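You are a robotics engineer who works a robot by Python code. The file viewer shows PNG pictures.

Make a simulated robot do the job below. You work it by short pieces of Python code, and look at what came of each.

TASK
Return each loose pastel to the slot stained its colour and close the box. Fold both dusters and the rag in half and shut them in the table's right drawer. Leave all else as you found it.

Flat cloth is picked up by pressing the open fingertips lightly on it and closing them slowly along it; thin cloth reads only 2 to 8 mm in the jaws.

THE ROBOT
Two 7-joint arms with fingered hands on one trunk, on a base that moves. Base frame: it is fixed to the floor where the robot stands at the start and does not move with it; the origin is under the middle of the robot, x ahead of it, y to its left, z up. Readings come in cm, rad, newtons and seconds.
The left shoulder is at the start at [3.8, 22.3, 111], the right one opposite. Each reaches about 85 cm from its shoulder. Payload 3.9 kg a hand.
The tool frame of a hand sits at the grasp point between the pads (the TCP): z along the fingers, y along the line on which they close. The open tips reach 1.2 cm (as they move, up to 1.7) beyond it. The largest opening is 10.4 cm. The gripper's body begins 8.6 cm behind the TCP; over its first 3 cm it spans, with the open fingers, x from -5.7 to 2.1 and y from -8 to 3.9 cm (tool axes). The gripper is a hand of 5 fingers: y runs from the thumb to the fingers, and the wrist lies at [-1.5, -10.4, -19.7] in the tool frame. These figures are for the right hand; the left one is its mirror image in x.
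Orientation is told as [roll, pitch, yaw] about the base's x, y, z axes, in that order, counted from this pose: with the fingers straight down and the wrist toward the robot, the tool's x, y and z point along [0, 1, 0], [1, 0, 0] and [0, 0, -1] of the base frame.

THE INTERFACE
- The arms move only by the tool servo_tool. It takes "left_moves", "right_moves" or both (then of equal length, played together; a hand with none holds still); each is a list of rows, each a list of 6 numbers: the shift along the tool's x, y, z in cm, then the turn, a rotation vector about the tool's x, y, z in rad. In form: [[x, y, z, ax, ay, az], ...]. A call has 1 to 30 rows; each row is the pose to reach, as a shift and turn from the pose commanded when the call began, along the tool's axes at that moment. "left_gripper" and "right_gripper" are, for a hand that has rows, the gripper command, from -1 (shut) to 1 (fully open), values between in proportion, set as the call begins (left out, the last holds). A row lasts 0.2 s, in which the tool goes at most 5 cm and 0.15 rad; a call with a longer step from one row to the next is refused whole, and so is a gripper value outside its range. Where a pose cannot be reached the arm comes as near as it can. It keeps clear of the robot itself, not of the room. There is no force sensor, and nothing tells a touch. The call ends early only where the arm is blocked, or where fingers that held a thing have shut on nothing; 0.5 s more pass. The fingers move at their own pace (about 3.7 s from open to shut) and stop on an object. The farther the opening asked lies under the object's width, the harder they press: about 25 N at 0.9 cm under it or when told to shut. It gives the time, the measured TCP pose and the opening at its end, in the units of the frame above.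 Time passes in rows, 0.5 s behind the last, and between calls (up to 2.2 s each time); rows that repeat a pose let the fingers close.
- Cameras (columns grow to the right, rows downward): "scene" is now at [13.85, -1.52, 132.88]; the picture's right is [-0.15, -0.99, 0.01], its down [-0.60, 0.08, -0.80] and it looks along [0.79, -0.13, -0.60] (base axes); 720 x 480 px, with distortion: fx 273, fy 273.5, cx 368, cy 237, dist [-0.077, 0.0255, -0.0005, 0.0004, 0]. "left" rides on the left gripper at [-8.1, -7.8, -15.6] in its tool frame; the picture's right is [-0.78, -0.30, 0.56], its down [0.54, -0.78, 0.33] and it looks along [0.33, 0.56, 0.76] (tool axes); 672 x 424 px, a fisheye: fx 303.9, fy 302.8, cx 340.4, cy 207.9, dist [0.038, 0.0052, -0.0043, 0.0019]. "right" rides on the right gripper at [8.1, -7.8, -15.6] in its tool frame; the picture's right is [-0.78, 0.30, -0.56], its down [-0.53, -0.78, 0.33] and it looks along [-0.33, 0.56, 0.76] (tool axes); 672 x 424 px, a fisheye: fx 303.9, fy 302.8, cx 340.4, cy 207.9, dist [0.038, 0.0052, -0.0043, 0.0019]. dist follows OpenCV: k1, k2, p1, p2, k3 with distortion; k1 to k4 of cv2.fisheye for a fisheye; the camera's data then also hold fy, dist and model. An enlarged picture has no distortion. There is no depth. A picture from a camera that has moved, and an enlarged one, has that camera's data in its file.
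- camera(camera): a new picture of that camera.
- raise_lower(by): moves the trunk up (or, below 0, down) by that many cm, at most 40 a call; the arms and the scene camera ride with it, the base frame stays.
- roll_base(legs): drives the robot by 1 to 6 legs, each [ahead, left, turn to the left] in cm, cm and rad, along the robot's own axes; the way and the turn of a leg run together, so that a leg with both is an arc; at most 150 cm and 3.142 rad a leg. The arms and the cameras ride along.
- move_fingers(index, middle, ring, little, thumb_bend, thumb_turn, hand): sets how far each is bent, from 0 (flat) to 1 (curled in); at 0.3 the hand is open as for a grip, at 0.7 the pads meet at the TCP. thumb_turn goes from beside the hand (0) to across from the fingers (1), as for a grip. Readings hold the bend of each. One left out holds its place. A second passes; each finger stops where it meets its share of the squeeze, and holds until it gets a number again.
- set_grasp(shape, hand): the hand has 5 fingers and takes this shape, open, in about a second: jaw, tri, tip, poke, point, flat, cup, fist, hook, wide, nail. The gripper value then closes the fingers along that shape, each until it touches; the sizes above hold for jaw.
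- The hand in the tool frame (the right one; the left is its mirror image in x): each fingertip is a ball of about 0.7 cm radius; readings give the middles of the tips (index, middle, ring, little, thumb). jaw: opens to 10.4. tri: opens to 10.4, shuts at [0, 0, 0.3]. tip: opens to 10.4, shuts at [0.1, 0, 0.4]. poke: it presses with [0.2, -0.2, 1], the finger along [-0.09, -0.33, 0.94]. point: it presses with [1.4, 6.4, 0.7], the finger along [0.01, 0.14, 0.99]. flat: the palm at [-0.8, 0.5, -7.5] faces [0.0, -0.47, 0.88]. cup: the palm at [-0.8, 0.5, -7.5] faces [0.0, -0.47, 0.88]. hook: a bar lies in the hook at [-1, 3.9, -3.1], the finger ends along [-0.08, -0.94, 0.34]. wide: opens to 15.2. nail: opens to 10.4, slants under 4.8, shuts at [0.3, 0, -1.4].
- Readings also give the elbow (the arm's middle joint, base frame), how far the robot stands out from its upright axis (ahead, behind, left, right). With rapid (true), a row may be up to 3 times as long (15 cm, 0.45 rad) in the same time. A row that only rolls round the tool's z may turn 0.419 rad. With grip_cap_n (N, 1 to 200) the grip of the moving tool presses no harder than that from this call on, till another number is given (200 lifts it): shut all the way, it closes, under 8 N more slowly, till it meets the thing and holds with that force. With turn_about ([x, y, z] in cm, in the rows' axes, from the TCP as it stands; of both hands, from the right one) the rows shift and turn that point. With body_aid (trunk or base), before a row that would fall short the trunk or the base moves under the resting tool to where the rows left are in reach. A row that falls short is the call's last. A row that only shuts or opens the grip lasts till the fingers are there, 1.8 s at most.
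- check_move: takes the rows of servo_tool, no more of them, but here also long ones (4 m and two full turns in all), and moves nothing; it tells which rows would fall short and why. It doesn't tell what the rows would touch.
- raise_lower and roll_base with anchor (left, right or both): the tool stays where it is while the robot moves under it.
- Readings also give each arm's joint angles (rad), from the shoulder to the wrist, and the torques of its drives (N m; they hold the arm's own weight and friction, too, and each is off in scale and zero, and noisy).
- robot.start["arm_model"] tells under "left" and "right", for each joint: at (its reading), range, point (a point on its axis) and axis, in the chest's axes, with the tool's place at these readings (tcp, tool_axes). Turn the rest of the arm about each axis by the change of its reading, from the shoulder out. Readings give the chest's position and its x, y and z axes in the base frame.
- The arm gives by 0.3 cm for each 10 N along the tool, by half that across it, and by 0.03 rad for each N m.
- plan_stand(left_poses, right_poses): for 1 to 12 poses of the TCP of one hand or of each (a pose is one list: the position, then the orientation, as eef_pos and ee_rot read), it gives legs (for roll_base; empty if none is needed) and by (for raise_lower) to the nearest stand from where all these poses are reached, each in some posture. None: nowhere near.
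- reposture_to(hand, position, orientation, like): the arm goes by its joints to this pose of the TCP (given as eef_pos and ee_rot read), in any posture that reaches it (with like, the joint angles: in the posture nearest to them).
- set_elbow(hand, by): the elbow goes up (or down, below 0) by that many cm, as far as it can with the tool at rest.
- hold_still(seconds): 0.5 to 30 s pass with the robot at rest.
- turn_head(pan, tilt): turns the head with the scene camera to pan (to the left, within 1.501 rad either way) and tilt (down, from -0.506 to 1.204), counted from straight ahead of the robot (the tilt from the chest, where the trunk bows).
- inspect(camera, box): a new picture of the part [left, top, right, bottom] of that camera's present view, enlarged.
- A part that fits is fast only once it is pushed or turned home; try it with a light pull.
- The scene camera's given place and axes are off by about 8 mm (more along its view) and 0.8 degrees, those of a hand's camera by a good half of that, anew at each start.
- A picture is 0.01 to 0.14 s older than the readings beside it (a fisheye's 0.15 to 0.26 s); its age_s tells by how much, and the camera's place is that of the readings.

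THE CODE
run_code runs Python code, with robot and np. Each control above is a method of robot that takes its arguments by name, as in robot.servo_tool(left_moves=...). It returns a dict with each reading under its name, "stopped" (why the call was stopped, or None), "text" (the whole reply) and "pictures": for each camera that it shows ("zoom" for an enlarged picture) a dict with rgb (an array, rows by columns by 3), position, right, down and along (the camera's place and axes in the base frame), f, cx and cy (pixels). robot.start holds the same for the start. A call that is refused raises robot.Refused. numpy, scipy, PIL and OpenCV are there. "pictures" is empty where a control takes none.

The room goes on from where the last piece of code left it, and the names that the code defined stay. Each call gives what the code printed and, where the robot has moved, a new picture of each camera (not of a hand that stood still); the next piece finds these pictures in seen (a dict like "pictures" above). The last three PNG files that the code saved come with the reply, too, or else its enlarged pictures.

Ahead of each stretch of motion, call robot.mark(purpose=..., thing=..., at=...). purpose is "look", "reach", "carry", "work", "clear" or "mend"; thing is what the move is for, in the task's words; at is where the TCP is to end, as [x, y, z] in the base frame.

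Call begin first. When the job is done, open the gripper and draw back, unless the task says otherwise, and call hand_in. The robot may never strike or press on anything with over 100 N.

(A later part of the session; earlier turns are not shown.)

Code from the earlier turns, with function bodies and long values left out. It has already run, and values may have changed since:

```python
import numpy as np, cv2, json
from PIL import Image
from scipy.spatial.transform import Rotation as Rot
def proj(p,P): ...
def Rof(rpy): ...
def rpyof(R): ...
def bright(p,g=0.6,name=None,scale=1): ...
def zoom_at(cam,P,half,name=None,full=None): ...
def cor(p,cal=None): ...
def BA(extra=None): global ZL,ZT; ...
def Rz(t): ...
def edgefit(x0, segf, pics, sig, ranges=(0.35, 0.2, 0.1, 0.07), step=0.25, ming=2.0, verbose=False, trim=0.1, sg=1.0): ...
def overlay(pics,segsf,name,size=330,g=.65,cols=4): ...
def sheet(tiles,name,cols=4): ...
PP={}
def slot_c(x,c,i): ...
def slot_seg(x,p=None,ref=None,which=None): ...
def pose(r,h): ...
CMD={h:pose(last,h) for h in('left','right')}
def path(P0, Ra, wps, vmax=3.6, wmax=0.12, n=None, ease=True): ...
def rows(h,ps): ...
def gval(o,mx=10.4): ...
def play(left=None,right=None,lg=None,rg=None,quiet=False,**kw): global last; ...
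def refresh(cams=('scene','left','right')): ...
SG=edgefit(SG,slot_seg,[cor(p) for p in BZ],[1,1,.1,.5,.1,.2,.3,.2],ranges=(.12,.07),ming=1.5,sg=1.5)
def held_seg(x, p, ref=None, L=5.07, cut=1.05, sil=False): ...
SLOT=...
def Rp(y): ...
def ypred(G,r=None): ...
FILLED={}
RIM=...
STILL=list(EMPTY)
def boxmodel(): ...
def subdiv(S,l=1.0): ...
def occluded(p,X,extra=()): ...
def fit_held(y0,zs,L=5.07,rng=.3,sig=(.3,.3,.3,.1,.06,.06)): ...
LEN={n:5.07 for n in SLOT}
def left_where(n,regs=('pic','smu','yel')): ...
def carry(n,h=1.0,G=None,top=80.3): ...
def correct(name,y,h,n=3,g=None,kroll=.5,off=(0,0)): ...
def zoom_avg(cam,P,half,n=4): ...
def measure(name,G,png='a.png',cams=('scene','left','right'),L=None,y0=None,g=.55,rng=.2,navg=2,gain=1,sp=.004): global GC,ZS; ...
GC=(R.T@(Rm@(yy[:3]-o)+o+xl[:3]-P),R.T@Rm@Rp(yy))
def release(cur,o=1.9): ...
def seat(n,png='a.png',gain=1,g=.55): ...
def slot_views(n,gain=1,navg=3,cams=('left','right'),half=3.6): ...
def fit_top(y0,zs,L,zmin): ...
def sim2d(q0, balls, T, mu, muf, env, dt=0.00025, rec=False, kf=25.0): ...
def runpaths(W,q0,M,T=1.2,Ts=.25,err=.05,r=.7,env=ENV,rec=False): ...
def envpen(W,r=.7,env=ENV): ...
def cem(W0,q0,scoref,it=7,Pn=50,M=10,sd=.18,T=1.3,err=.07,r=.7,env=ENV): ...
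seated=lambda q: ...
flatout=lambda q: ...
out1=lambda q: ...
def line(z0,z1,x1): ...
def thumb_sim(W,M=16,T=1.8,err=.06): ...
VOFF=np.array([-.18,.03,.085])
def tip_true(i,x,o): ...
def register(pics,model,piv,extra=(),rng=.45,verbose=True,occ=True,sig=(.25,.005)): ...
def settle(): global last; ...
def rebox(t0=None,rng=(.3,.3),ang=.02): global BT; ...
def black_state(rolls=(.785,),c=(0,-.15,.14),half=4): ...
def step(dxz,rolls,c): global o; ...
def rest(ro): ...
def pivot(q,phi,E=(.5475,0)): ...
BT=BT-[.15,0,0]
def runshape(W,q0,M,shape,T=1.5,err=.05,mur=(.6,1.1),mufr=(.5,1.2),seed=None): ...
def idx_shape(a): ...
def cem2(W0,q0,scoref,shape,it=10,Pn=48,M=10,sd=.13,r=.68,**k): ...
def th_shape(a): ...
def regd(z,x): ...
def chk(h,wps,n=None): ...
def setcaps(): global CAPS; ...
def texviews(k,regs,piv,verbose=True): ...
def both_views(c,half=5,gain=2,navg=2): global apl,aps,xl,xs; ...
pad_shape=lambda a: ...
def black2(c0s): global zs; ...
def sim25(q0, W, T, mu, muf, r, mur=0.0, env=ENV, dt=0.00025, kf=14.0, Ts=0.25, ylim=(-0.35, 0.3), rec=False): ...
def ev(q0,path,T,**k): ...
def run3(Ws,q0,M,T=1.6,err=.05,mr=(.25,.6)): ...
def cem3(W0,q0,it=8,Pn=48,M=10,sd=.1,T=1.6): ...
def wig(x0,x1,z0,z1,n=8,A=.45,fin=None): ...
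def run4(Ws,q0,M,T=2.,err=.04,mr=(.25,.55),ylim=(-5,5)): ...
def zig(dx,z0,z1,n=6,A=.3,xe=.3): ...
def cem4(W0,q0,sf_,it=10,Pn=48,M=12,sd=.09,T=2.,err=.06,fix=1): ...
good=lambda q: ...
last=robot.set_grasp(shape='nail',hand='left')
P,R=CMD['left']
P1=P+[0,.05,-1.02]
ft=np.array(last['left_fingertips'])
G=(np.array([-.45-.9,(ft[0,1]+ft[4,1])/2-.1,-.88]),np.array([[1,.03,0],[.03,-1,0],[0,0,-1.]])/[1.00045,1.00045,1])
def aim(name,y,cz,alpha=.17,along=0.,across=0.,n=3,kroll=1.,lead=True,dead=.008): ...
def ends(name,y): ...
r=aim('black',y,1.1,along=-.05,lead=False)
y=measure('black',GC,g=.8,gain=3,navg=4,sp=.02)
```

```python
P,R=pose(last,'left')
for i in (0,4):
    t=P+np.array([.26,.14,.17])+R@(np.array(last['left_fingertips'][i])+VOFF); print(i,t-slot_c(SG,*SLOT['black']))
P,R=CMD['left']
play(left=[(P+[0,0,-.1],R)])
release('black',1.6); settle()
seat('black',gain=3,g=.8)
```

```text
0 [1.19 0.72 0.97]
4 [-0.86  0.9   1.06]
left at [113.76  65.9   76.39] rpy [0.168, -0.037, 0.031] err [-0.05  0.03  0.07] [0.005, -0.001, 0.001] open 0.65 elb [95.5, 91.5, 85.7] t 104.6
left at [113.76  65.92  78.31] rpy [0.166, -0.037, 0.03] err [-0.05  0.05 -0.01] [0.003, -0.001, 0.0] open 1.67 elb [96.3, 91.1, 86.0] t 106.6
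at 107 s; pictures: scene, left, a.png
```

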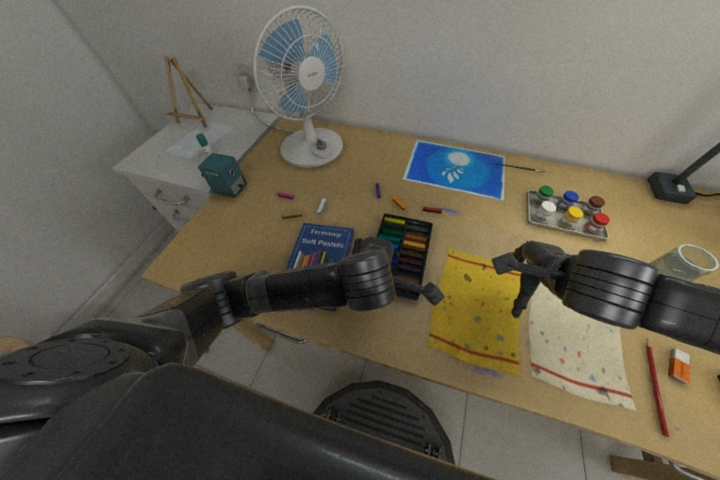

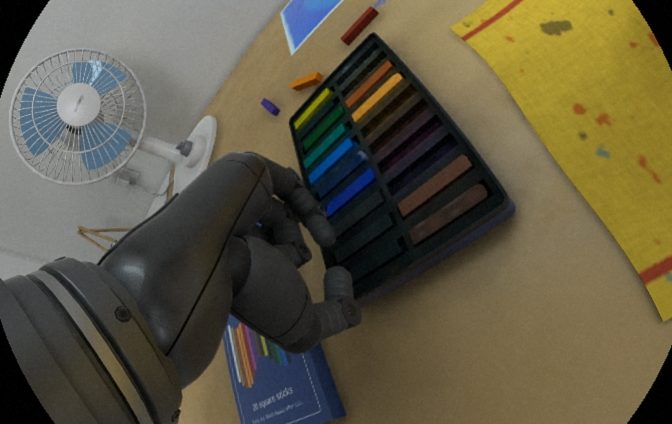

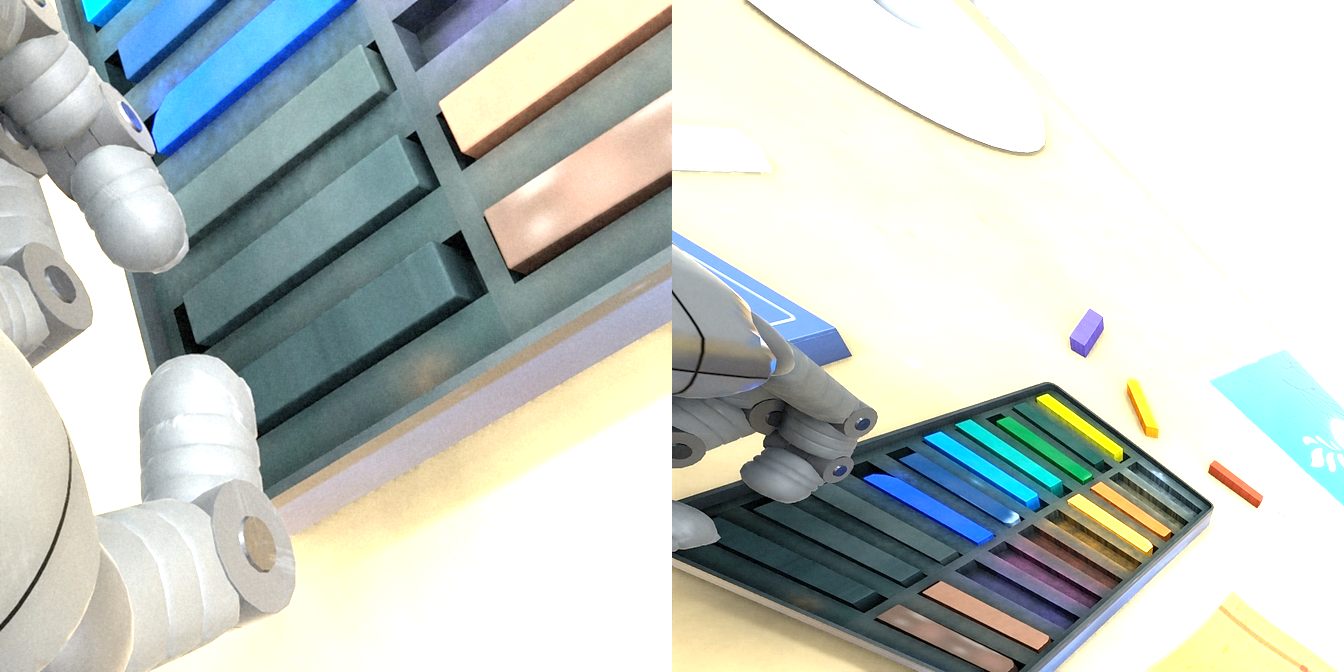

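```python
STILL.remove(SLOT['black'])
zs,regs=slot_views('black',gain=3)
o=slot_c(SG,*SLOT['black'])
y0=np.r_[o+[0,.1,.27-.4775],SG[2]+np.pi/2,0,0]
yb,sf,sc=fit_top(y0,zs,5.03,SG[3]+.05)
print(yb[:3]-o,yb[3:].round(3).tolist(),sc)
t=overlay(zs,lambda p:sf(p),None,size=600,g=.8); sheet(t,'a.png',len(t))
BT0=BT.copy(); rebox(); print(BT0,BT)
```

```text
left reg [-0.74 -0.23 -0.22] [-0.006, 0.001, 0.01]
right reg [-0.32  0.1  -0.17] [0.01, -0.003, 0.006]
[ 0.16  0.1  -0.03] [1.579, -0.006, -0.489] 0.573487490435297
  n [572, 365] med [0.023, 0.017]
box 0.77 [1.599, 0.17, 0.002]
[ 2.01  0.13 -0.01] [1.6  0.17 0.  ]
at 107 s; pictures: a.png
```

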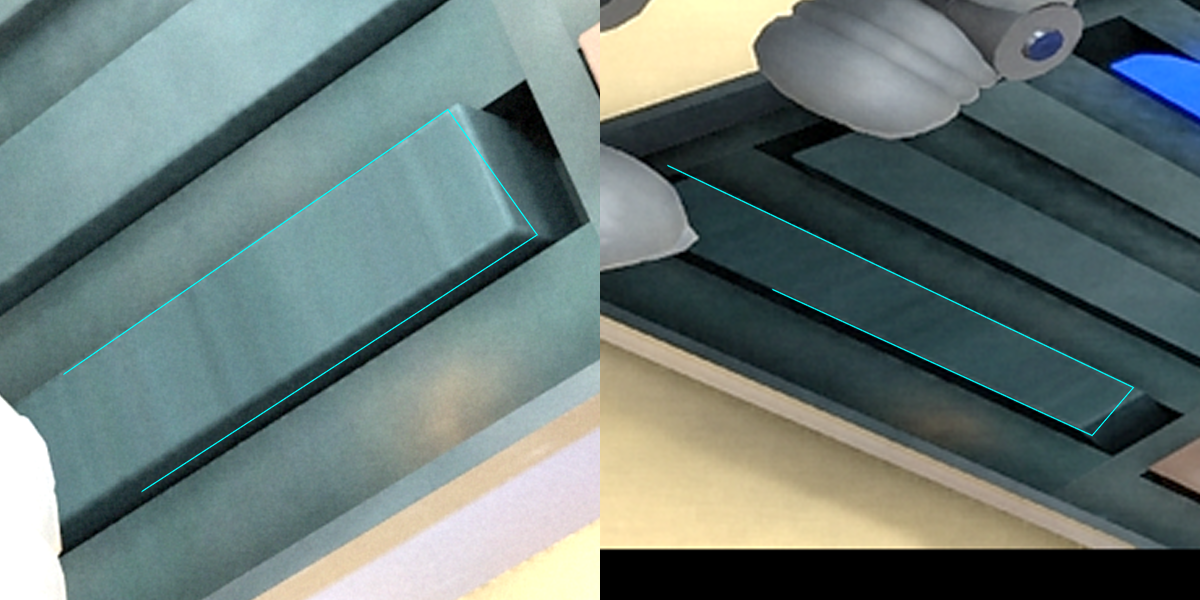

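```python
zs,regs=slot_views('black',gain=3)
o=slot_c(SG,*SLOT['black'])
y0=np.r_[o+[0,.1,.27-.4775],SG[2]+np.pi/2,0,0]
yb,sf,sc=fit_top(y0,zs,5.03,SG[3]+.05)
print(yb[:3]-o,yb[3:].round(3).tolist(),sc)
t=overlay(zs,lambda p:sf(p),None,size=600,g=.8); sheet(t,'a.png',len(t))
print(SG,RIM)
```

```text
left reg [-0.3  -0.19 -0.22] [-0.005, 0.001, 0.001]
right reg [-0.03 -0.01  0.01] [-0.002, 0.003, 0.003]
[ 0.34  0.26 -0.38] [1.577, 0.013, -0.462] 0.5577734944670778
[122.01  61.72   0.01  76.91   1.94   1.09   5.45   2.93] [122.07  61.82  77.36   0.01  20.53  12.74]
at 107 s; pictures: a.png
```

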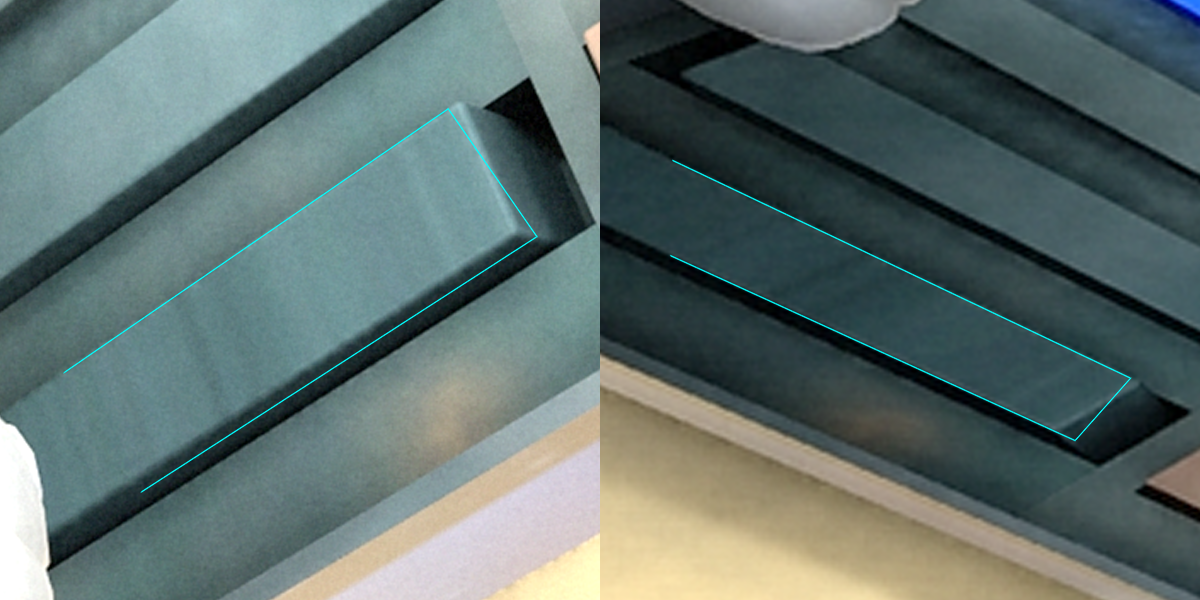

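```python
o=slot_c(SG,*SLOT['black'])
y0=np.r_[o+[0,.2,.27-.4775],SG[2]+np.pi/2,0,0]
def sfn(p,y0=y0):
    S=subdiv(held_seg(y0,p,y0,L=5.03,cut=0),.25); return list(S[S[:,:,2].min(1)>SG[3]-.02])
t=overlay(zs,lambda p:sfn(p)+slot_seg(SG,which=[SLOT['black']]),None,size=700,g=.8); sheet(t,'a.png',len(t))
print(last['time'],last['left_eef_pos'])
```

```text
107.1 [113.76, 65.9, 78.29]
at 107 s; pictures: a.png
```

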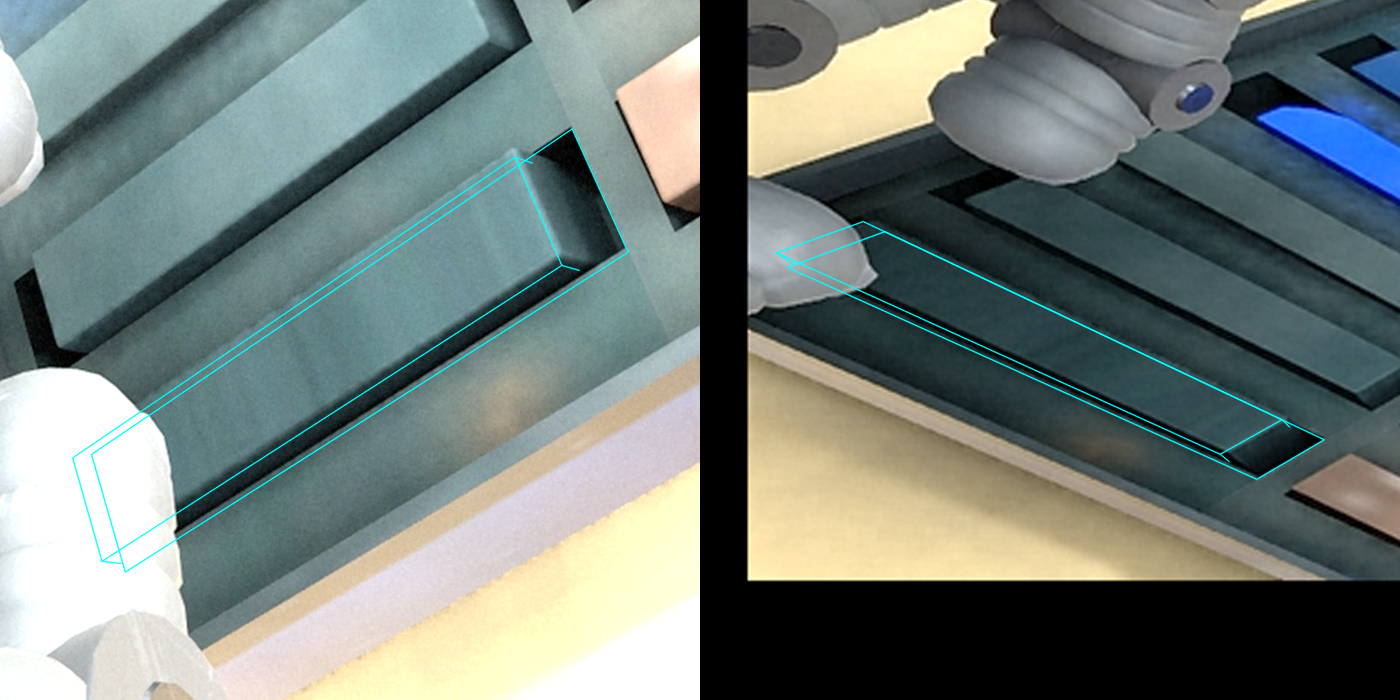

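```python
FILLED[(1,9)]=None; del FILLED[(1,9)]
def toff(yaw): return np.array([.045,-.205,.17])+Rz(yaw)@np.array([.215,.345,0])
ERR=np.array([-.07,.04,.06])
WANT=np.array([-1.3,-.27,-1.0])
def grasp_pose2(n,want=WANT):
    x=PP[n]; yw=(x[2]-np.pi/2+.03+np.pi/2+.2)%np.pi-np.pi/2-.2; R=Rof([0,0,yw])
    c=np.array([x[0],x[1],ZT+.4775]); return c-R@want-toff(yw)-ERR,R
def approach2(n,top=80.6,o=2.1,want=WANT,dry=False):
    P,R=CMD['left']; tg,Rg=grasp_pose2(n,want)
    Rm=lambda a:Rot.from_rotvec(a*Rot.from_matrix(Rg@R.T).as_rotvec()).as_matrix()@R
    mid=(P+tg)/2; mid[2]=top
    ps=path(P,R,[(mid,Rm(.55)),(tg+[0,0,3.2],Rg)],3.6,.12)
    ps+=[(tg+[0,0,d],Rg) for d in(2.0,1.0,.35,0)]
    if dry: print(tg,len(ps)); return robot.check_move(left_moves=rows('left',ps))['text']
    robot.mark(purpose='reach',thing=n+' pastel',at=tg.tolist())
    return play(left=ps,lg=gval(o))
print(approach2('red',dry=True))
r=approach2('red'); settle()
d=left_where('red'); print('want',WANT, last['left_fingertips'][::4])
z=zoom_at('left',[PP['red'][0],PP['red'][1],75.8],5); Image.fromarray(bright(z,.7)).save('a.png')
```

```text
[138.01  57.48  74.62] 14
every row is in reach
left fingertips at the last pose, as now bent (base frame): [[139.5, 57.4, 76.1], [137.5, 58.2, 79.4], [137.0, 59.9, 80.3], [136.7, 61.0, 81.0], [136.4, 57.0, 76.2]]
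left at [137.93  57.43  74.66] rpy [0.003, -0.002, 0.11] err [-0.08 -0.05  0.04] [0.003, -0.002, -0.003] open 2.04 elb [105.7, 78.8, 91.0] t 110.9
pic 24 [-0.04 -0.31]; smu 6 [ 0.09 -0.25]; texreg [ 0.21 -0.24 -0.18] [-0.001, -0.002, -0.0021] med 0.014
red in tool [-1.36  0.1  -0.95]
want [-1.3  -0.27 -1.  ] [[-0.32, 1.83, -1.4], [-0.29, -1.8, -1.48]]
at 111 s; pictures: scene, left, a.png
```

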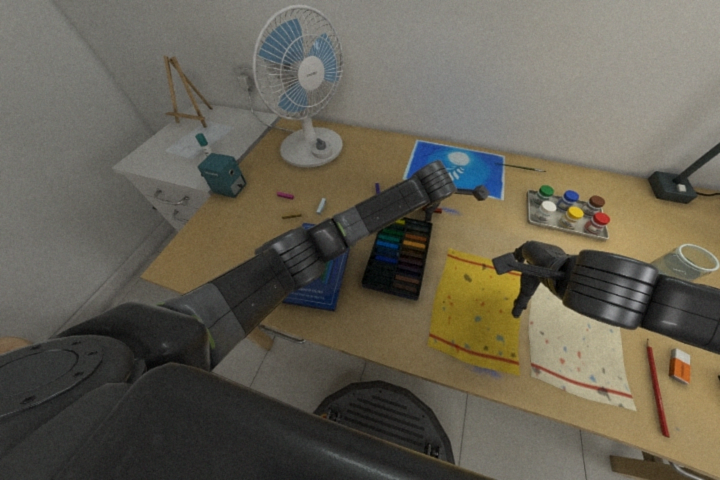

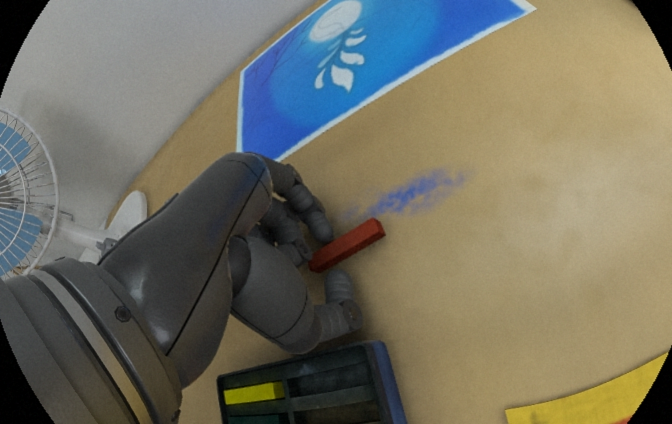

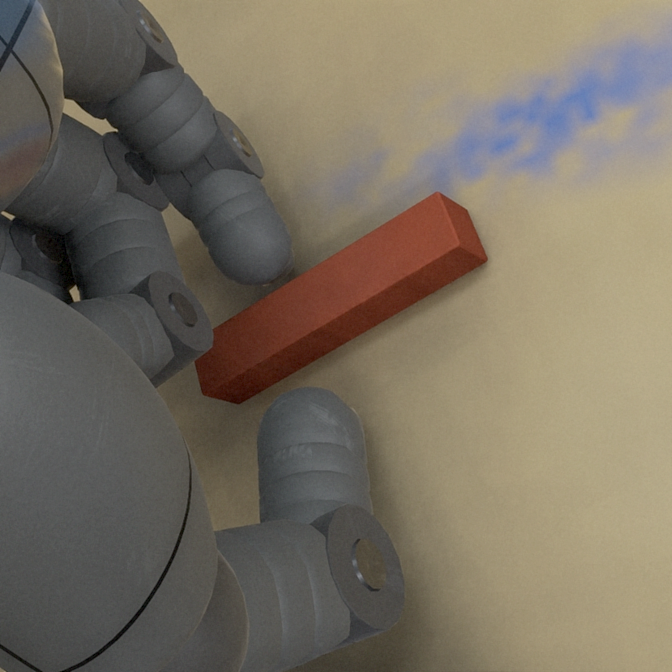

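```python
def close2(n,d,want=WANT):
    P,R=CMD['left']; e=np.array(d)-want; e[0]=0 if abs(e[0])<.25 else e[0]; e[2]=0 if abs(e[2])<.12 else e[2]
    if np.linalg.norm(e)>.22: play(left=[(P+R@e,R)])
    P,R=CMD['left']; r=play(left=[(P,R)],lg=-1,grip_cap_n=5); print(r['left_fingertips'][::4]); return r['left_opening']
G0=(np.array([-1.33,-.37,-.99]),Rot.from_matrix(np.array([[1,.03,0],[.03,-1,0],[0,0,-1.]])).as_matrix())
def carry2(n,h=.8,G=None,top=80.2,alpha=.17,dry=False):
    P,R=CMD['left']; o=slot_c(SG,*SLOT[n]); G=G or G0
    Rt=Rp([0,0,0,SG[2]+np.pi/2,-alpha,0])@G[1].T; Pt=o+[0,0,.4775+h]-Rt@G[0]-np.array([.27,.17,.2])-ERR
    ps=[(P+[0,0,d],R) for d in(.6,1.4,2.4)]
    Rm=lambda a:Rot.from_rotvec(a*Rot.from_matrix(Rt@R.T).as_rotvec()).as_matrix()@R
    u=(Pt-P)*[1,1,0]; u/=np.linalg.norm(u)
    ps+=path(P+[0,0,2.4],R,[(P+u*1.0+[0,0,4.4],Rm(.05)),(np.r_[((P+Pt)/2)[:2],top],Rm(.55)),(Pt-u*.7+[0,0,1.3],Rt),(Pt,Rt)],3.2,.12)
    if dry: print(Pt,rpyof(Rt),len(ps)); return robot.check_move(left_moves=rows('left',ps))['text']
    robot.mark(purpose='carry',thing=n+' pastel',at=(Pt-[0,0,h]).tolist())
    r=play(left=ps); print(r['left_fingertips'][::4]); return G
print(G0[1].round(3), GC[1].round(3))
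op=close2('red',d)
print(carry2('red',dry=True))
```

```text
[[ 1.    0.03  0.  ]
 [ 0.03 -1.    0.  ]
 [ 0.    0.   -1.  ]] [[ 1.    0.03 -0.01]
 [ 0.03 -1.    0.02]
 [-0.01 -0.02 -1.  ]]
left at [138.33  57.57  74.67] rpy [0.003, -0.002, 0.11] err [-0.05  0.05  0.05] [0.003, -0.002, -0.003] open 2.04 elb [105.8, 78.7, 91.2] t 112.0
left at [138.31  57.58  74.66] rpy [0.003, -0.002, 0.11] err [-0.07  0.06  0.04] [0.003, -0.002, -0.003] open 0.58 elb [105.8, 78.8, 91.2] t 113.6
[[-0.41, 0.93, -1.46], [-0.33, -1.15, -1.51]]
[121.19  60.07  77.18] [ 0.17 -0.01  0.04] 13
every row is in reach
left fingertips at the last pose, as now bent (base frame): [[122.0, 59.5, 78.6], [120.7, 59.9, 82.6], [120.3, 61.5, 83.6], [120.2, 62.5, 84.3], [119.9, 59.5, 78.7]]
at 114 s; pictures: scene, left
```

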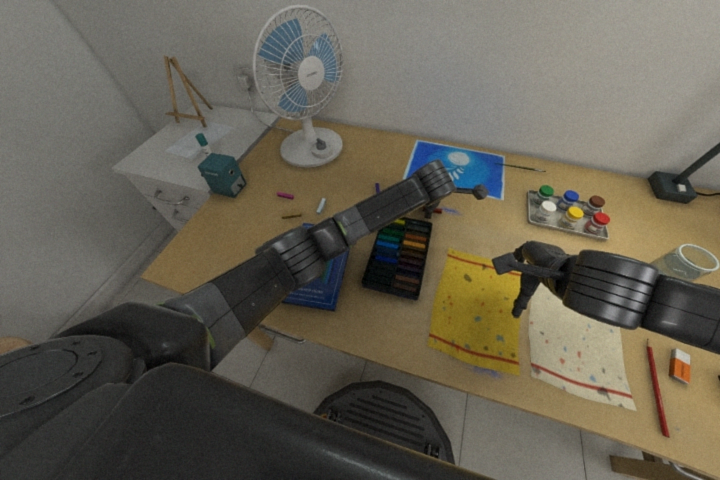

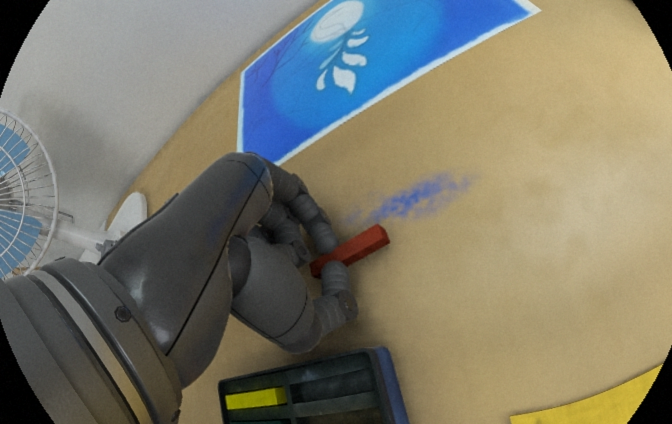

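```python
G=carry2('red'); settle()
y=measure('red',G,g=.7,gain=1.5,navg=2,sp=.05,rng=.3); ends('red',y)
```

```text
left at [121.1   60.02  77.28] rpy [0.169, -0.003, 0.038] err [-0.09 -0.05  0.1 ] [-0.001, 0.002, -0.001] open 0.58 elb [100.8, 84.7, 86.9] t 116.7
[[-0.41, 0.93, -1.46], [-0.33, -1.15, -1.51]]
left reg [-0.13 -0.46 -0.28] [-0.015, -0.007, -0.004];   n [87] med [0.002]
  n [96] med [0.002]
red vs slot: across -0.255 along -0.069 bottom above foam 1.037 yaw -0.0136 pitch -0.154 roll 0.042
in hand [-1.55 -0.49 -1.16] [0.999, 0.044, 0.031]
   right bottom edge [-0.31 -2.5   0.65]   left bottom edge [-0.24  2.51  1.43]
at 117 s; pictures: scene, left, a.png
```

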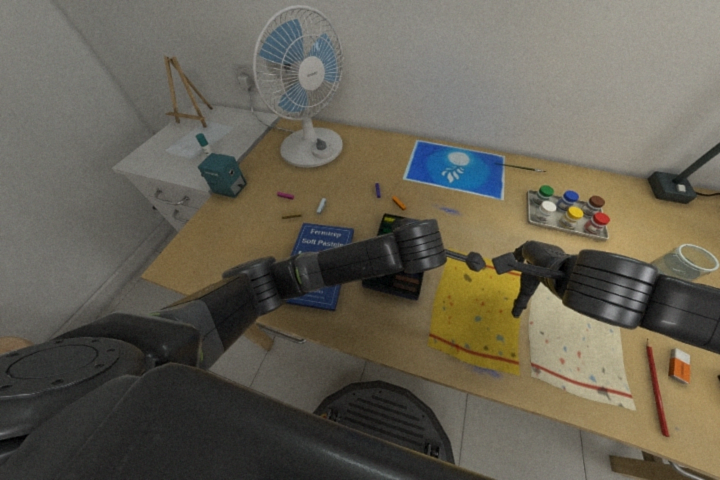

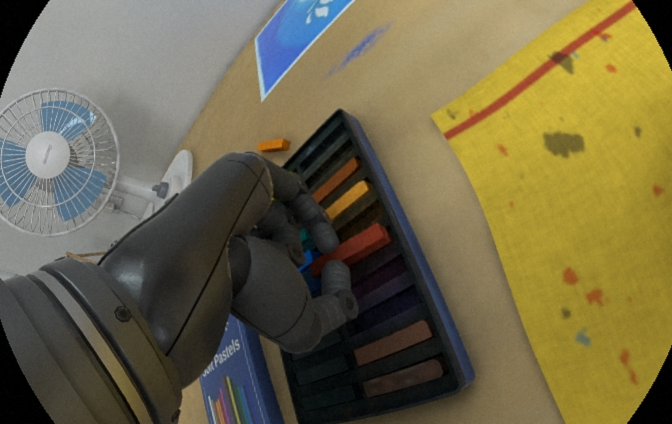

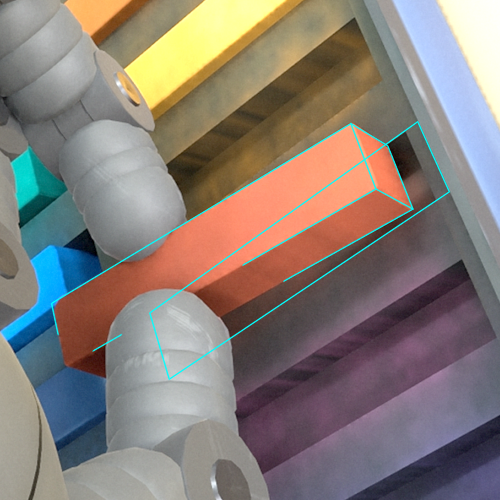

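```python
refresh(); setcaps(); o=slot_c(SG,*SLOT['red'])
ps=[]
for k in('left','right'):
    z=zoom_avg(k,o,7,2); w=zoom_avg(k,o,3.6,2)
    ap,x=register([w,z],boxmodel(),o,[(y[:3]-2.3*Rp(y)[:,0],y[:3]+2.3*Rp(y)[:,0],.85)],verbose=True)
    z=ap(z); z={a:b for a,b in z.items() if a!='_g' and not isinstance(a,tuple)}; z['rgb']=np.clip(z['rgb']*2,0,255); ps.append(z)
t=overlay(ps,lambda p:list(boxmodel()),None,size=800,g=.7); sheet(t,'a.png',2)
```

```text
n [58, 196] med [0.005, 0.008]
left reg [-0.17 -0.45 -0.18] [-0.13 -0.45 -0.3 ] [-0.0171, -0.0085, -0.0045]
  n [27, 98] med [0.015, 0.007]
right reg [-0.05 -0.05  0.15] [-0.03  0.    0.03] [-0.0026, 0.006, 0.0014]
at 117 s; pictures: a.png
```

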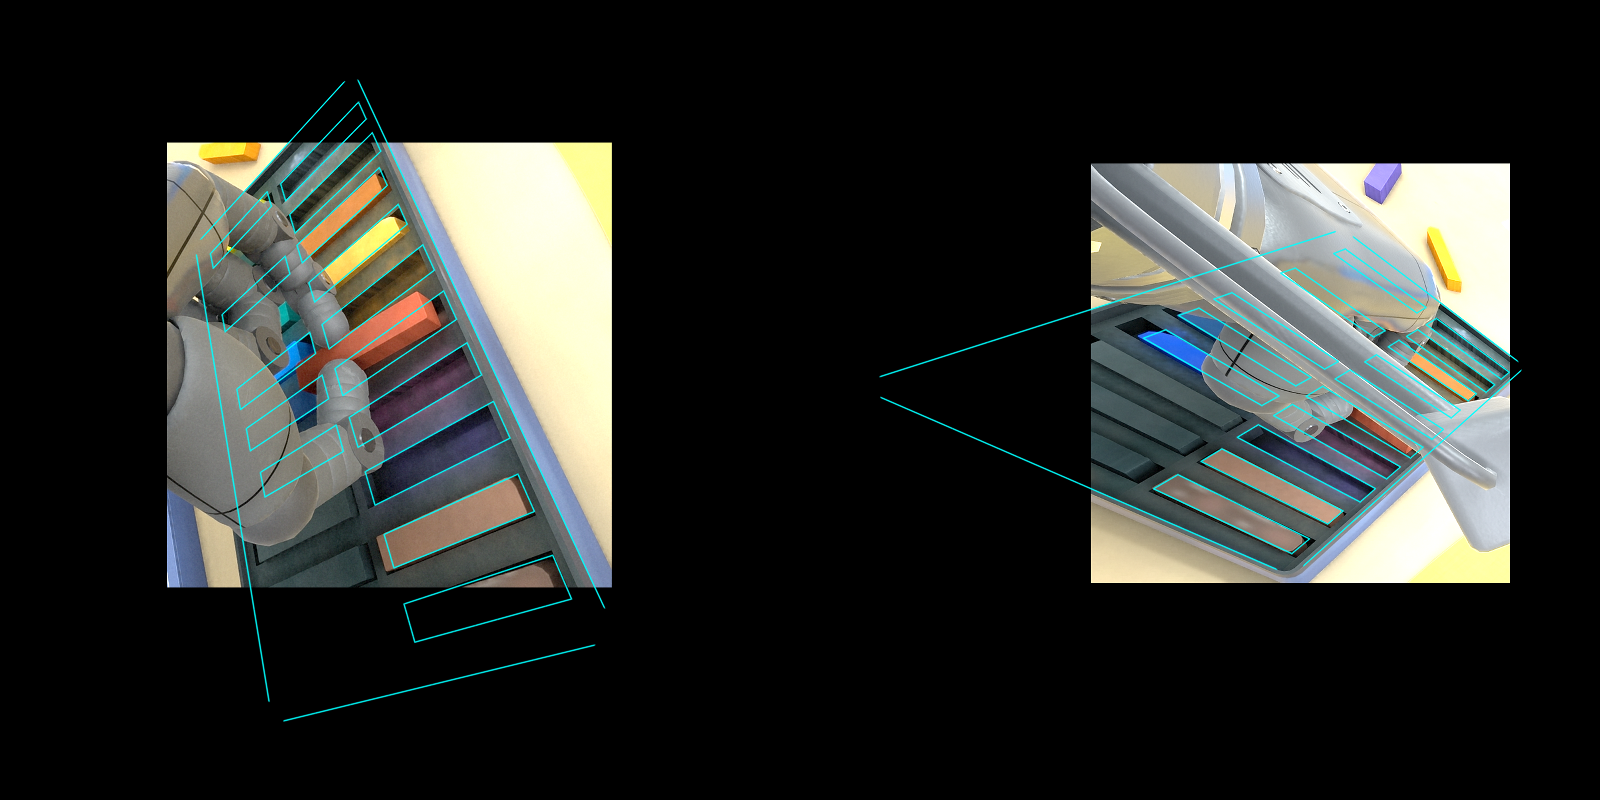

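```python
def register2(pics,model,piv,x0,extra=(),verbose=True,sig=(.1,.004),ranges=(.08,.06,.05,.04)):
    ps=[cor(p) for p in pics]; S=subdiv(model); piv=np.array(piv,float)
    S=S[~(occluded(ps[0],S[:,0],extra)|occluded(ps[0],S[:,1],extra))]
    def segf(x,p,ref): return (S-piv)@Rot.from_rotvec(x[3:]).as_matrix().T+piv+x[:3]
    x=edgefit(np.array(x0,float)+1e-4,segf,ps,[sig[0]]*3+[sig[1]]*3,ranges=ranges,verbose=verbose,ming=1.5,sg=1.5,step=.25)
    if verbose: print(pics[0]['cam'],'reg',x[:3],x[3:].round(4).tolist())
    return mkapply(x,piv),x
def mkapply(x,piv):
    Rm=Rot.from_rotvec(x[3:]).as_matrix()
    def apply(p):
        q=cor(p); q['position']=Rm.T@(q['position']-piv-x[:3])+piv
        for k in('right','down','along'): q[k]=Rm.T@q[k]
        return {a:b for a,b in q.items() if a!='_g' and not isinstance(a,tuple)}
    return apply
def gained(z,gain):
    z=dict(z); z['rgb']=np.clip(np.asarray(z['rgb'],float)*gain,0,255); return z
ap,xt,pl=texviews('left',['pic','smu','yel'],o)
z=zoom_avg('left',o,7,3); w=zoom_avg('left',o,3.6,3)
ap2,x2=register2([w,z],boxmodel(),o,xt,[(y[:3]-2.3*Rp(y)[:,0],y[:3]+2.3*Rp(y)[:,0],.85)])
def show2(ps,segs,name='a.png',g=.7,sc=1.25):
    out=[]
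    for p in ps:
        im=np.ascontiguousarray(bright(p,g)); im=cv2.resize(im,None,fx=sc,fy=sc,interpolation=cv2.INTER_CUBIC)
        for a,b in (segs(p) if callable(segs) else segs):
            uv=(proj(p,np.array([a,b]))+.5)*sc-.5
            if np.abs(uv).max()<5000: cv2.line(im,tuple((uv[0]*16).astype(int)),tuple((uv[1]*16).astype(int)),(0,255,255),1,cv2.LINE_AA,4)
        out.append(im)
    H=max(i.shape[0] for i in out); Image.fromarray(np.hstack([np.pad(i,((0,H-i.shape[0]),(0,0),(0,0))) for i in out])).save(name)
show2([gained(ap2(z),2),gained(ap2(w),2)],list(boxmodel()))
```

```text
pic 29 [-0.75 -0.3 ]; smu 5 [-0.47 -0.24]; yel 19 [-0.22 -0.21]; texreg [-0.13 -0.24 -0.21] [-0.0029, 0.001, -0.0004] med 0.011
  n [84, 223] med [0.004, 0.005]
left reg [-0.17 -0.27 -0.17] [-0.0034, 0.0003, -0.0007]
at 117 s; pictures: a.png
```

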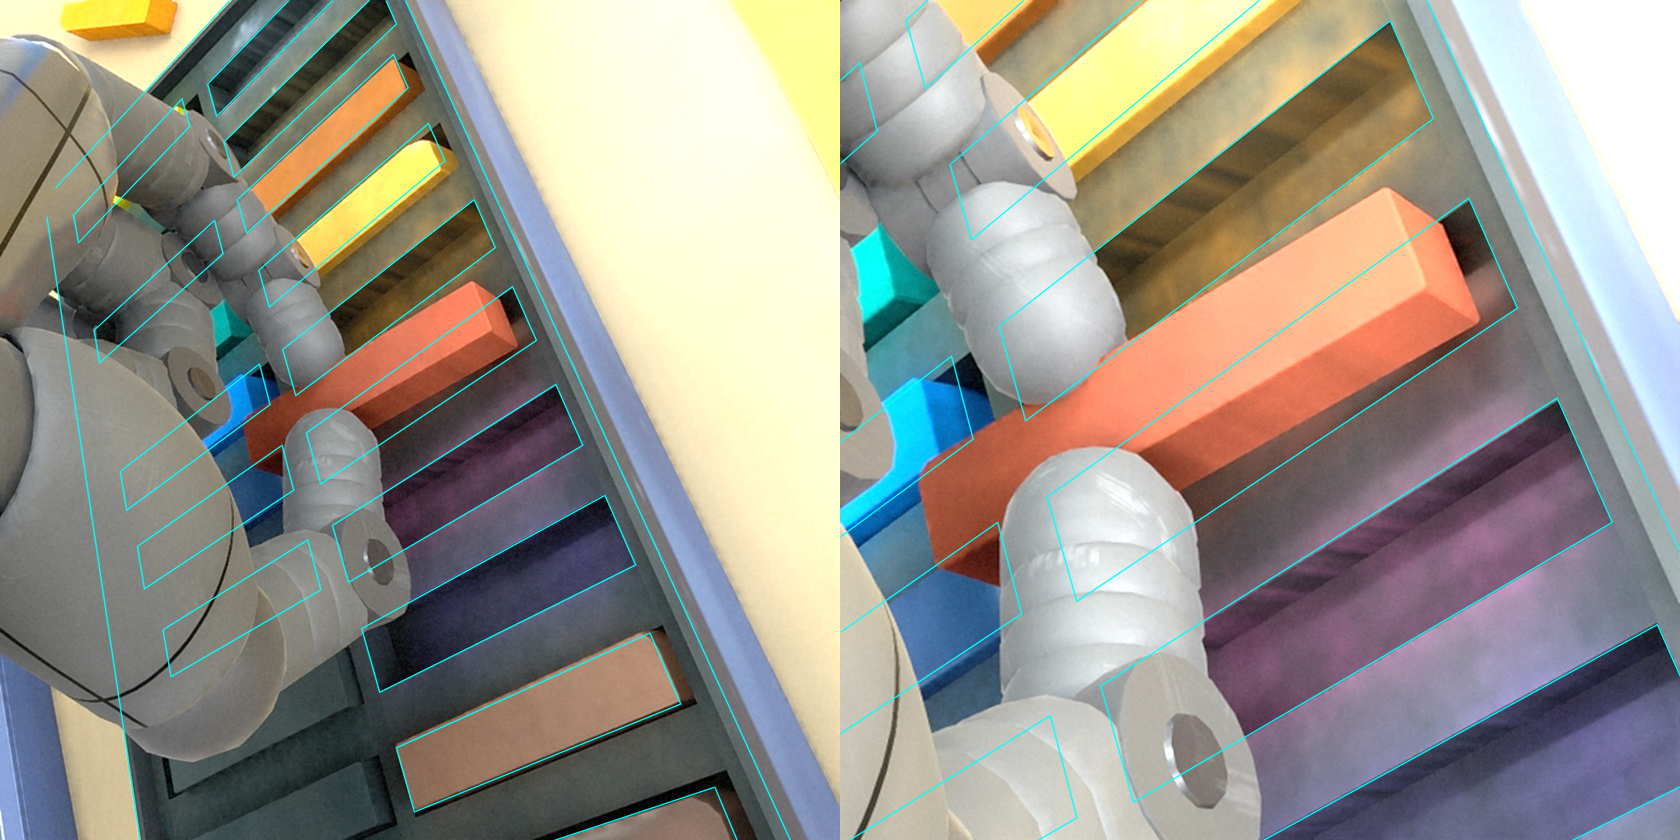

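```python
def measure2(name,G,prior,png='a.png',g=.7,gain=1.8,navg=3,sp=.05,rng=.25,regs=('pic','smu','yel'),sig=(.08,.06,.05),useR=True):
    global GC,ZS,XL
    refresh(); setcaps(); o=slot_c(SG,*SLOT[name]); L=LEN[name]; y0=ypred(G); P,R=pose(last,'left')
    _,xt,_=texviews('left',regs,o,verbose=False)
    ax=Rp(y0)[:,0]; ex=[(y0[:3]-2.3*ax,y0[:3]+2.3*ax,.85)]
    z=zoom_avg('left',(y0[:3]+o)/2,3.6,navg); w=zoom_avg('left',o,7,navg)
    ap,x=register2([z,w],boxmodel(),o,xt,ex,verbose=False); XL=x; z=gained(ap(z),gain)
    print('tex',xt[:3],'box',x[:3],x[3:].round(3).tolist())
    Rm=Rot.from_rotvec(x[3:]).as_matrix()
    y0[:3]=Rm.T@(y0[:3]-o-x[:3])+o; y0[3:]=Rot.from_matrix(Rm.T@Rp(y0)).as_euler('xyz')[::-1]
    ex=[(y0[:3]-2.3*ax,y0[:3]+2.3*ax,.85)]
    y,sf=fit_held(y0,[z],L,rng=rng,sig=(.5,.5,.5,.1,sp,.06)); y,sf=fit_held(y,[z],L,rng=0,sig=(.5,.5,.5,.1,sp,.06))
    inh=lambda c:R.T@(Rm@(c-o)+o+x[:3]-P)
    u=y[:3]-z['position']; D=np.linalg.norm(u); u/=D; ut=R.T@Rm@u; e=np.array(prior)-inh(y[:3]); W=1/np.array(sig)**2
    t=(W*ut*e).sum()/(W*ut*ut).sum(); print('size-only in hand',inh(y[:3]),'slide per axis',e/ut,'used %.3f'%t)
    s=(D+t)/D; y[:3]+=t*u
    def body(p,y=y):
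        S=subdiv(held_seg(y,p,y,L=L,cut=0),.5); return list((S-y[:3])*s+y[:3])
    zs=[z]
    if useR:
        zr=zoom_avg('right',y[:3],3.6,navg); wr=zoom_avg('right',[SG[0]-3,SG[1]-1.5,SG[3]],7,2)
        apr,xr=register2([zr,wr],boxmodel(),o,[-.03,-.01,.02,-.002,.003,.003],ex,verbose=False,sig=(.04,.002)); zs.append(gained(apr(zr),gain))
    show2(zs,lambda p:body(p)+slot_seg(SG,which=[SLOT[name]]),png,g)
    d=Rz(SG[2]).T@(y[:3]-o); dy=(y[3]-SG[2])%np.pi-np.pi/2
    print(name,'vs slot: across %.3f along %.3f bottom above foam %.3f yaw %.4f pitch %.3f roll %.3f'%(d[0],d[1],d[2]-.4775,dy,y[4],y[5]))
    GC=(inh(y[:3]),R.T@Rm@Rp(y)); ZS=zs; print('in hand',GC[0],GC[1][:,0].round(3).tolist(),GC[1][:,1].round(3).tolist()); ends(name,y)
    return y
PRI=np.array([-1.47,-.37,-.95])
y=measure2('red',G0,PRI)
```

```text
tex [-0.13 -0.24 -0.21] box [-0.17 -0.26 -0.18] [-0.003, -0.0, -0.001]
  n [92] med [0.002]
  n [111] med [0.002]
size-only in hand [-1.54 -0.48 -1.15] slide per axis [0.18 0.26 0.25] used 0.247
red vs slot: across -0.117 along -0.104 bottom above foam 0.741 yaw -0.0158 pitch -0.139 roll 0.036
in hand [-1.45 -0.37 -0.95] [0.998, 0.045, 0.033] [0.046, -0.998, -0.031]
   right bottom edge [-0.17 -2.55  0.39]   left bottom edge [-0.09  2.47  1.1 ]
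at 117 s; pictures: a.png
```

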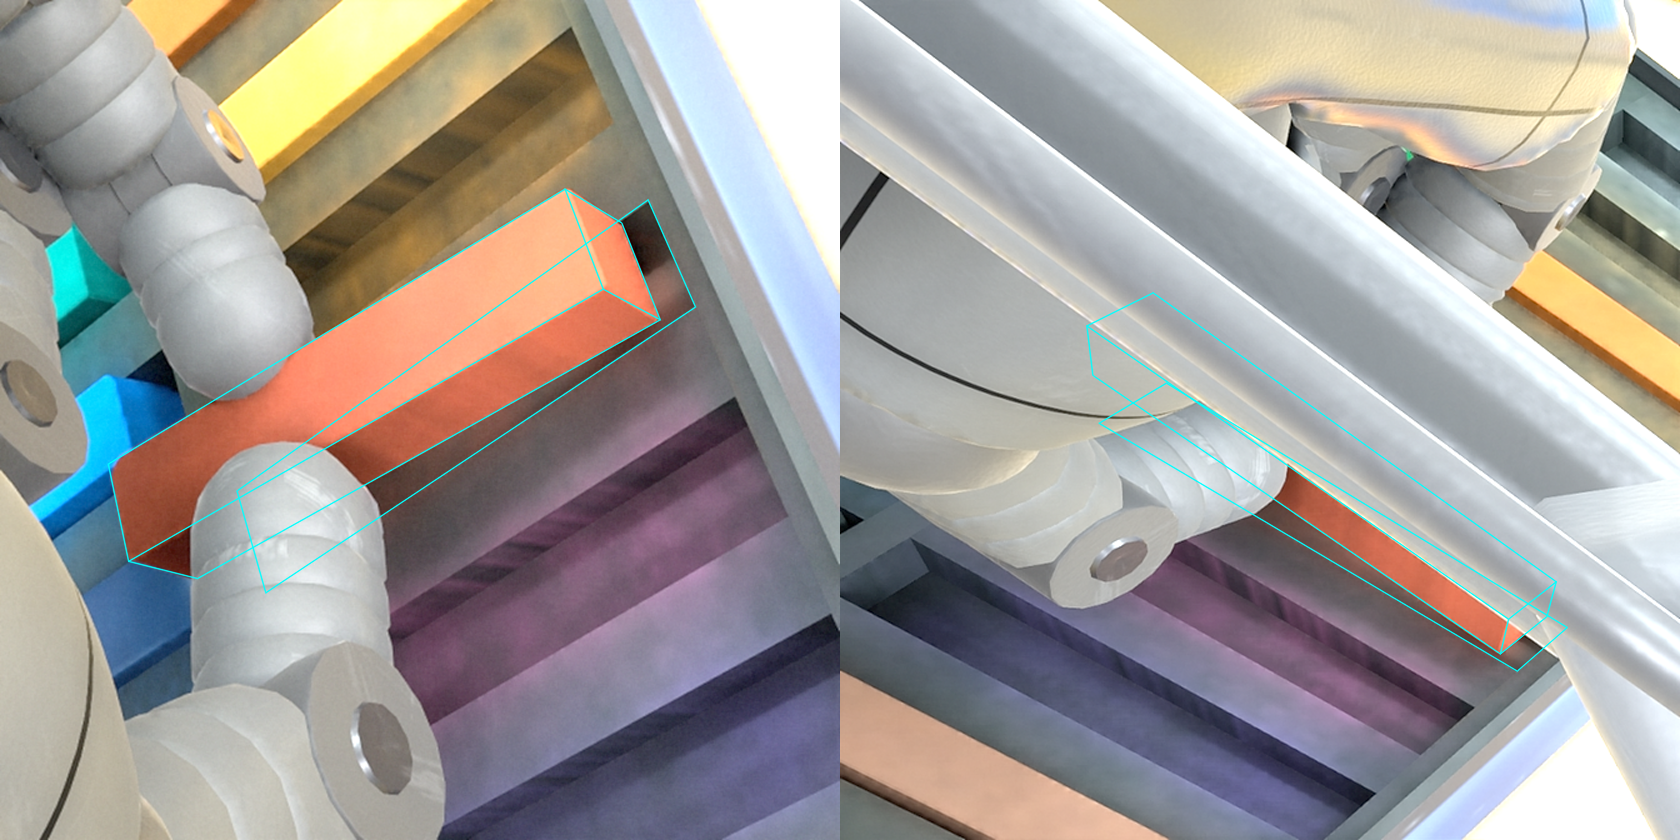

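```python
aim('red',y,.4775+.57,along=-.12,n=2); settle()
y=measure2('red',GC,PRI)
```

```text
left at [121.3   60.04  77.19] rpy [0.199, -0.042, 0.045] err [-0.02 -0.04  0.13] [-0.0, -0.0, -0.004] open 0.48 elb [100.9, 84.4, 86.9] t 117.8
tex [-0.13 -0.25 -0.21] box [-0.17 -0.28 -0.19] [-0.004, 0.001, -0.001]
  n [102] med [0.002]
  n [113] med [0.002]
size-only in hand [-1.55 -0.54 -1.13] slide per axis [0.19 0.41 0.22] used 0.248
red vs slot: across -0.006 along -0.113 bottom above foam 0.585 yaw -0.0329 pitch -0.165 roll 0.019
in hand [-1.45 -0.44 -0.93] [0.996, 0.074, 0.04] [0.076, -0.996, -0.045]
   right bottom edge [-0.1  -2.53  0.17]   left bottom edge [0.07 2.46 1.01]
at 118 s; pictures: scene, a.png
```

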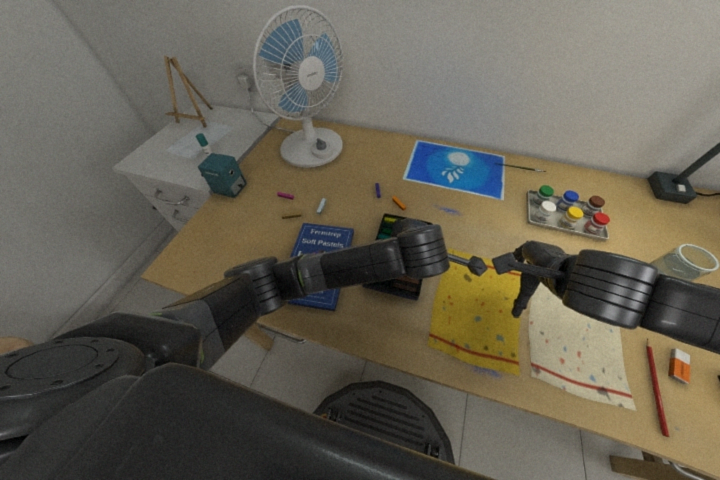

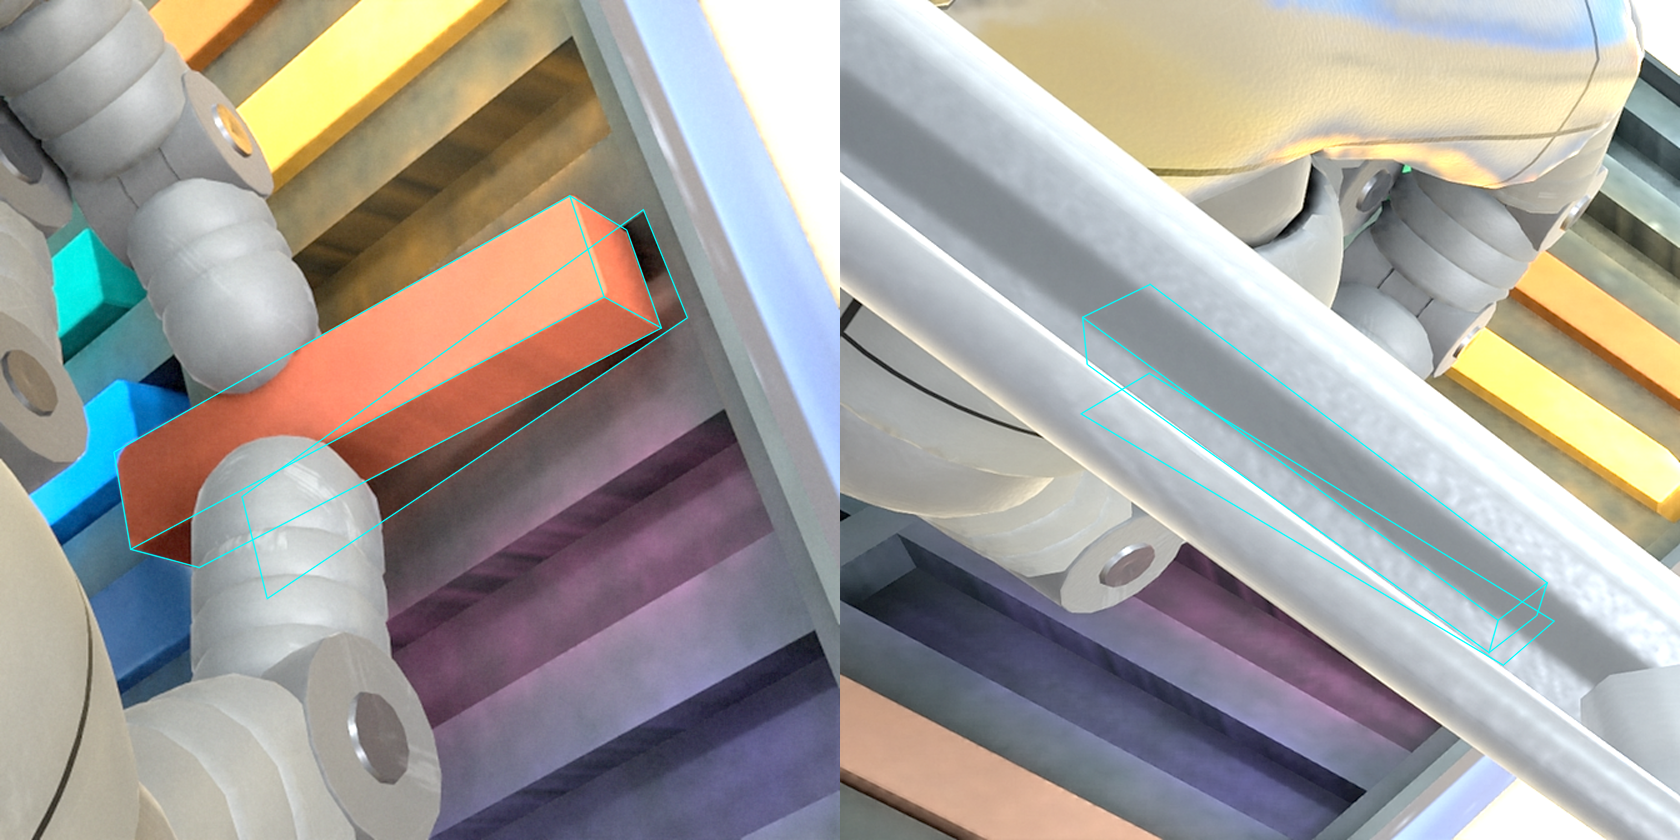

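```python
def aim2(name,y,cb,alpha=.17,along=-.12,across=0.,A=(.8,1,1,1),B=(0,.1,.6,1),kroll=1.,dead=.006):
    o=slot_c(SG,*SLOT[name]); yaw=y[3]-((y[3]-SG[2])%np.pi-np.pi/2)
    P,R=CMD['left']; d=o+Rz(SG[2])@np.array([across,along,cb+.4775])-y[:3]
    dR=Rp([0,0,0,yaw,-alpha,y[5]*(1-kroll)])@Rp(y).T
    if np.linalg.norm(Rot.from_matrix(dR).as_rotvec())<dead: dR=np.eye(3)
    Pm,_=pose(last,'left'); rv=Rot.from_matrix(dR).as_rotvec(); ps=[]
    for a,b in zip(A,B):
        Ra=Rot.from_rotvec(a*rv).as_matrix(); ps.append((P+np.r_[a*d[:2],b*d[2]]+(np.eye(3)-Ra)@(y[:3]-Pm),Ra@R))
    return play(left=ps)
PRI=GC[0].copy()
aim2('red',y,0.02,kroll=.5); settle()
y=measure2('red',GC,PRI); print(last['left_fingertips'][::4],last['left_opening'])
```

```text
left at [121.2   60.08  76.57] rpy [0.202, -0.052, 0.082] err [-0.09 -0.    0.07] [-0.001, -0.0, 0.002] open 0.48 elb [100.9, 84.3, 86.8] t 119.4
tex [-0.12 -0.25 -0.23] box [-0.14 -0.26 -0.24] [-0.001, -0.002, -0.002]
  n [94] med [0.003]
  n [88] med [0.004]
size-only in hand [-1.48 -0.41 -0.97] slide per axis [ 0.09 -0.07  0.05] used 0.032
red vs slot: across -0.024 along -0.116 bottom above foam 0.020 yaw 0.0527 pitch -0.185 roll -0.050
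in hand [-1.47 -0.39 -0.94] [0.999, 0.03, 0.02] [0.03, -1.0, 0.005]
   right bottom edge [ 0.13 -2.52 -0.44]   left bottom edge [-0.14  2.46  0.49]
[[-0.46, 0.85, -1.24], [-0.31, -1.32, -1.55]] 0.48
at 120 s; pictures: scene, left, a.png
```

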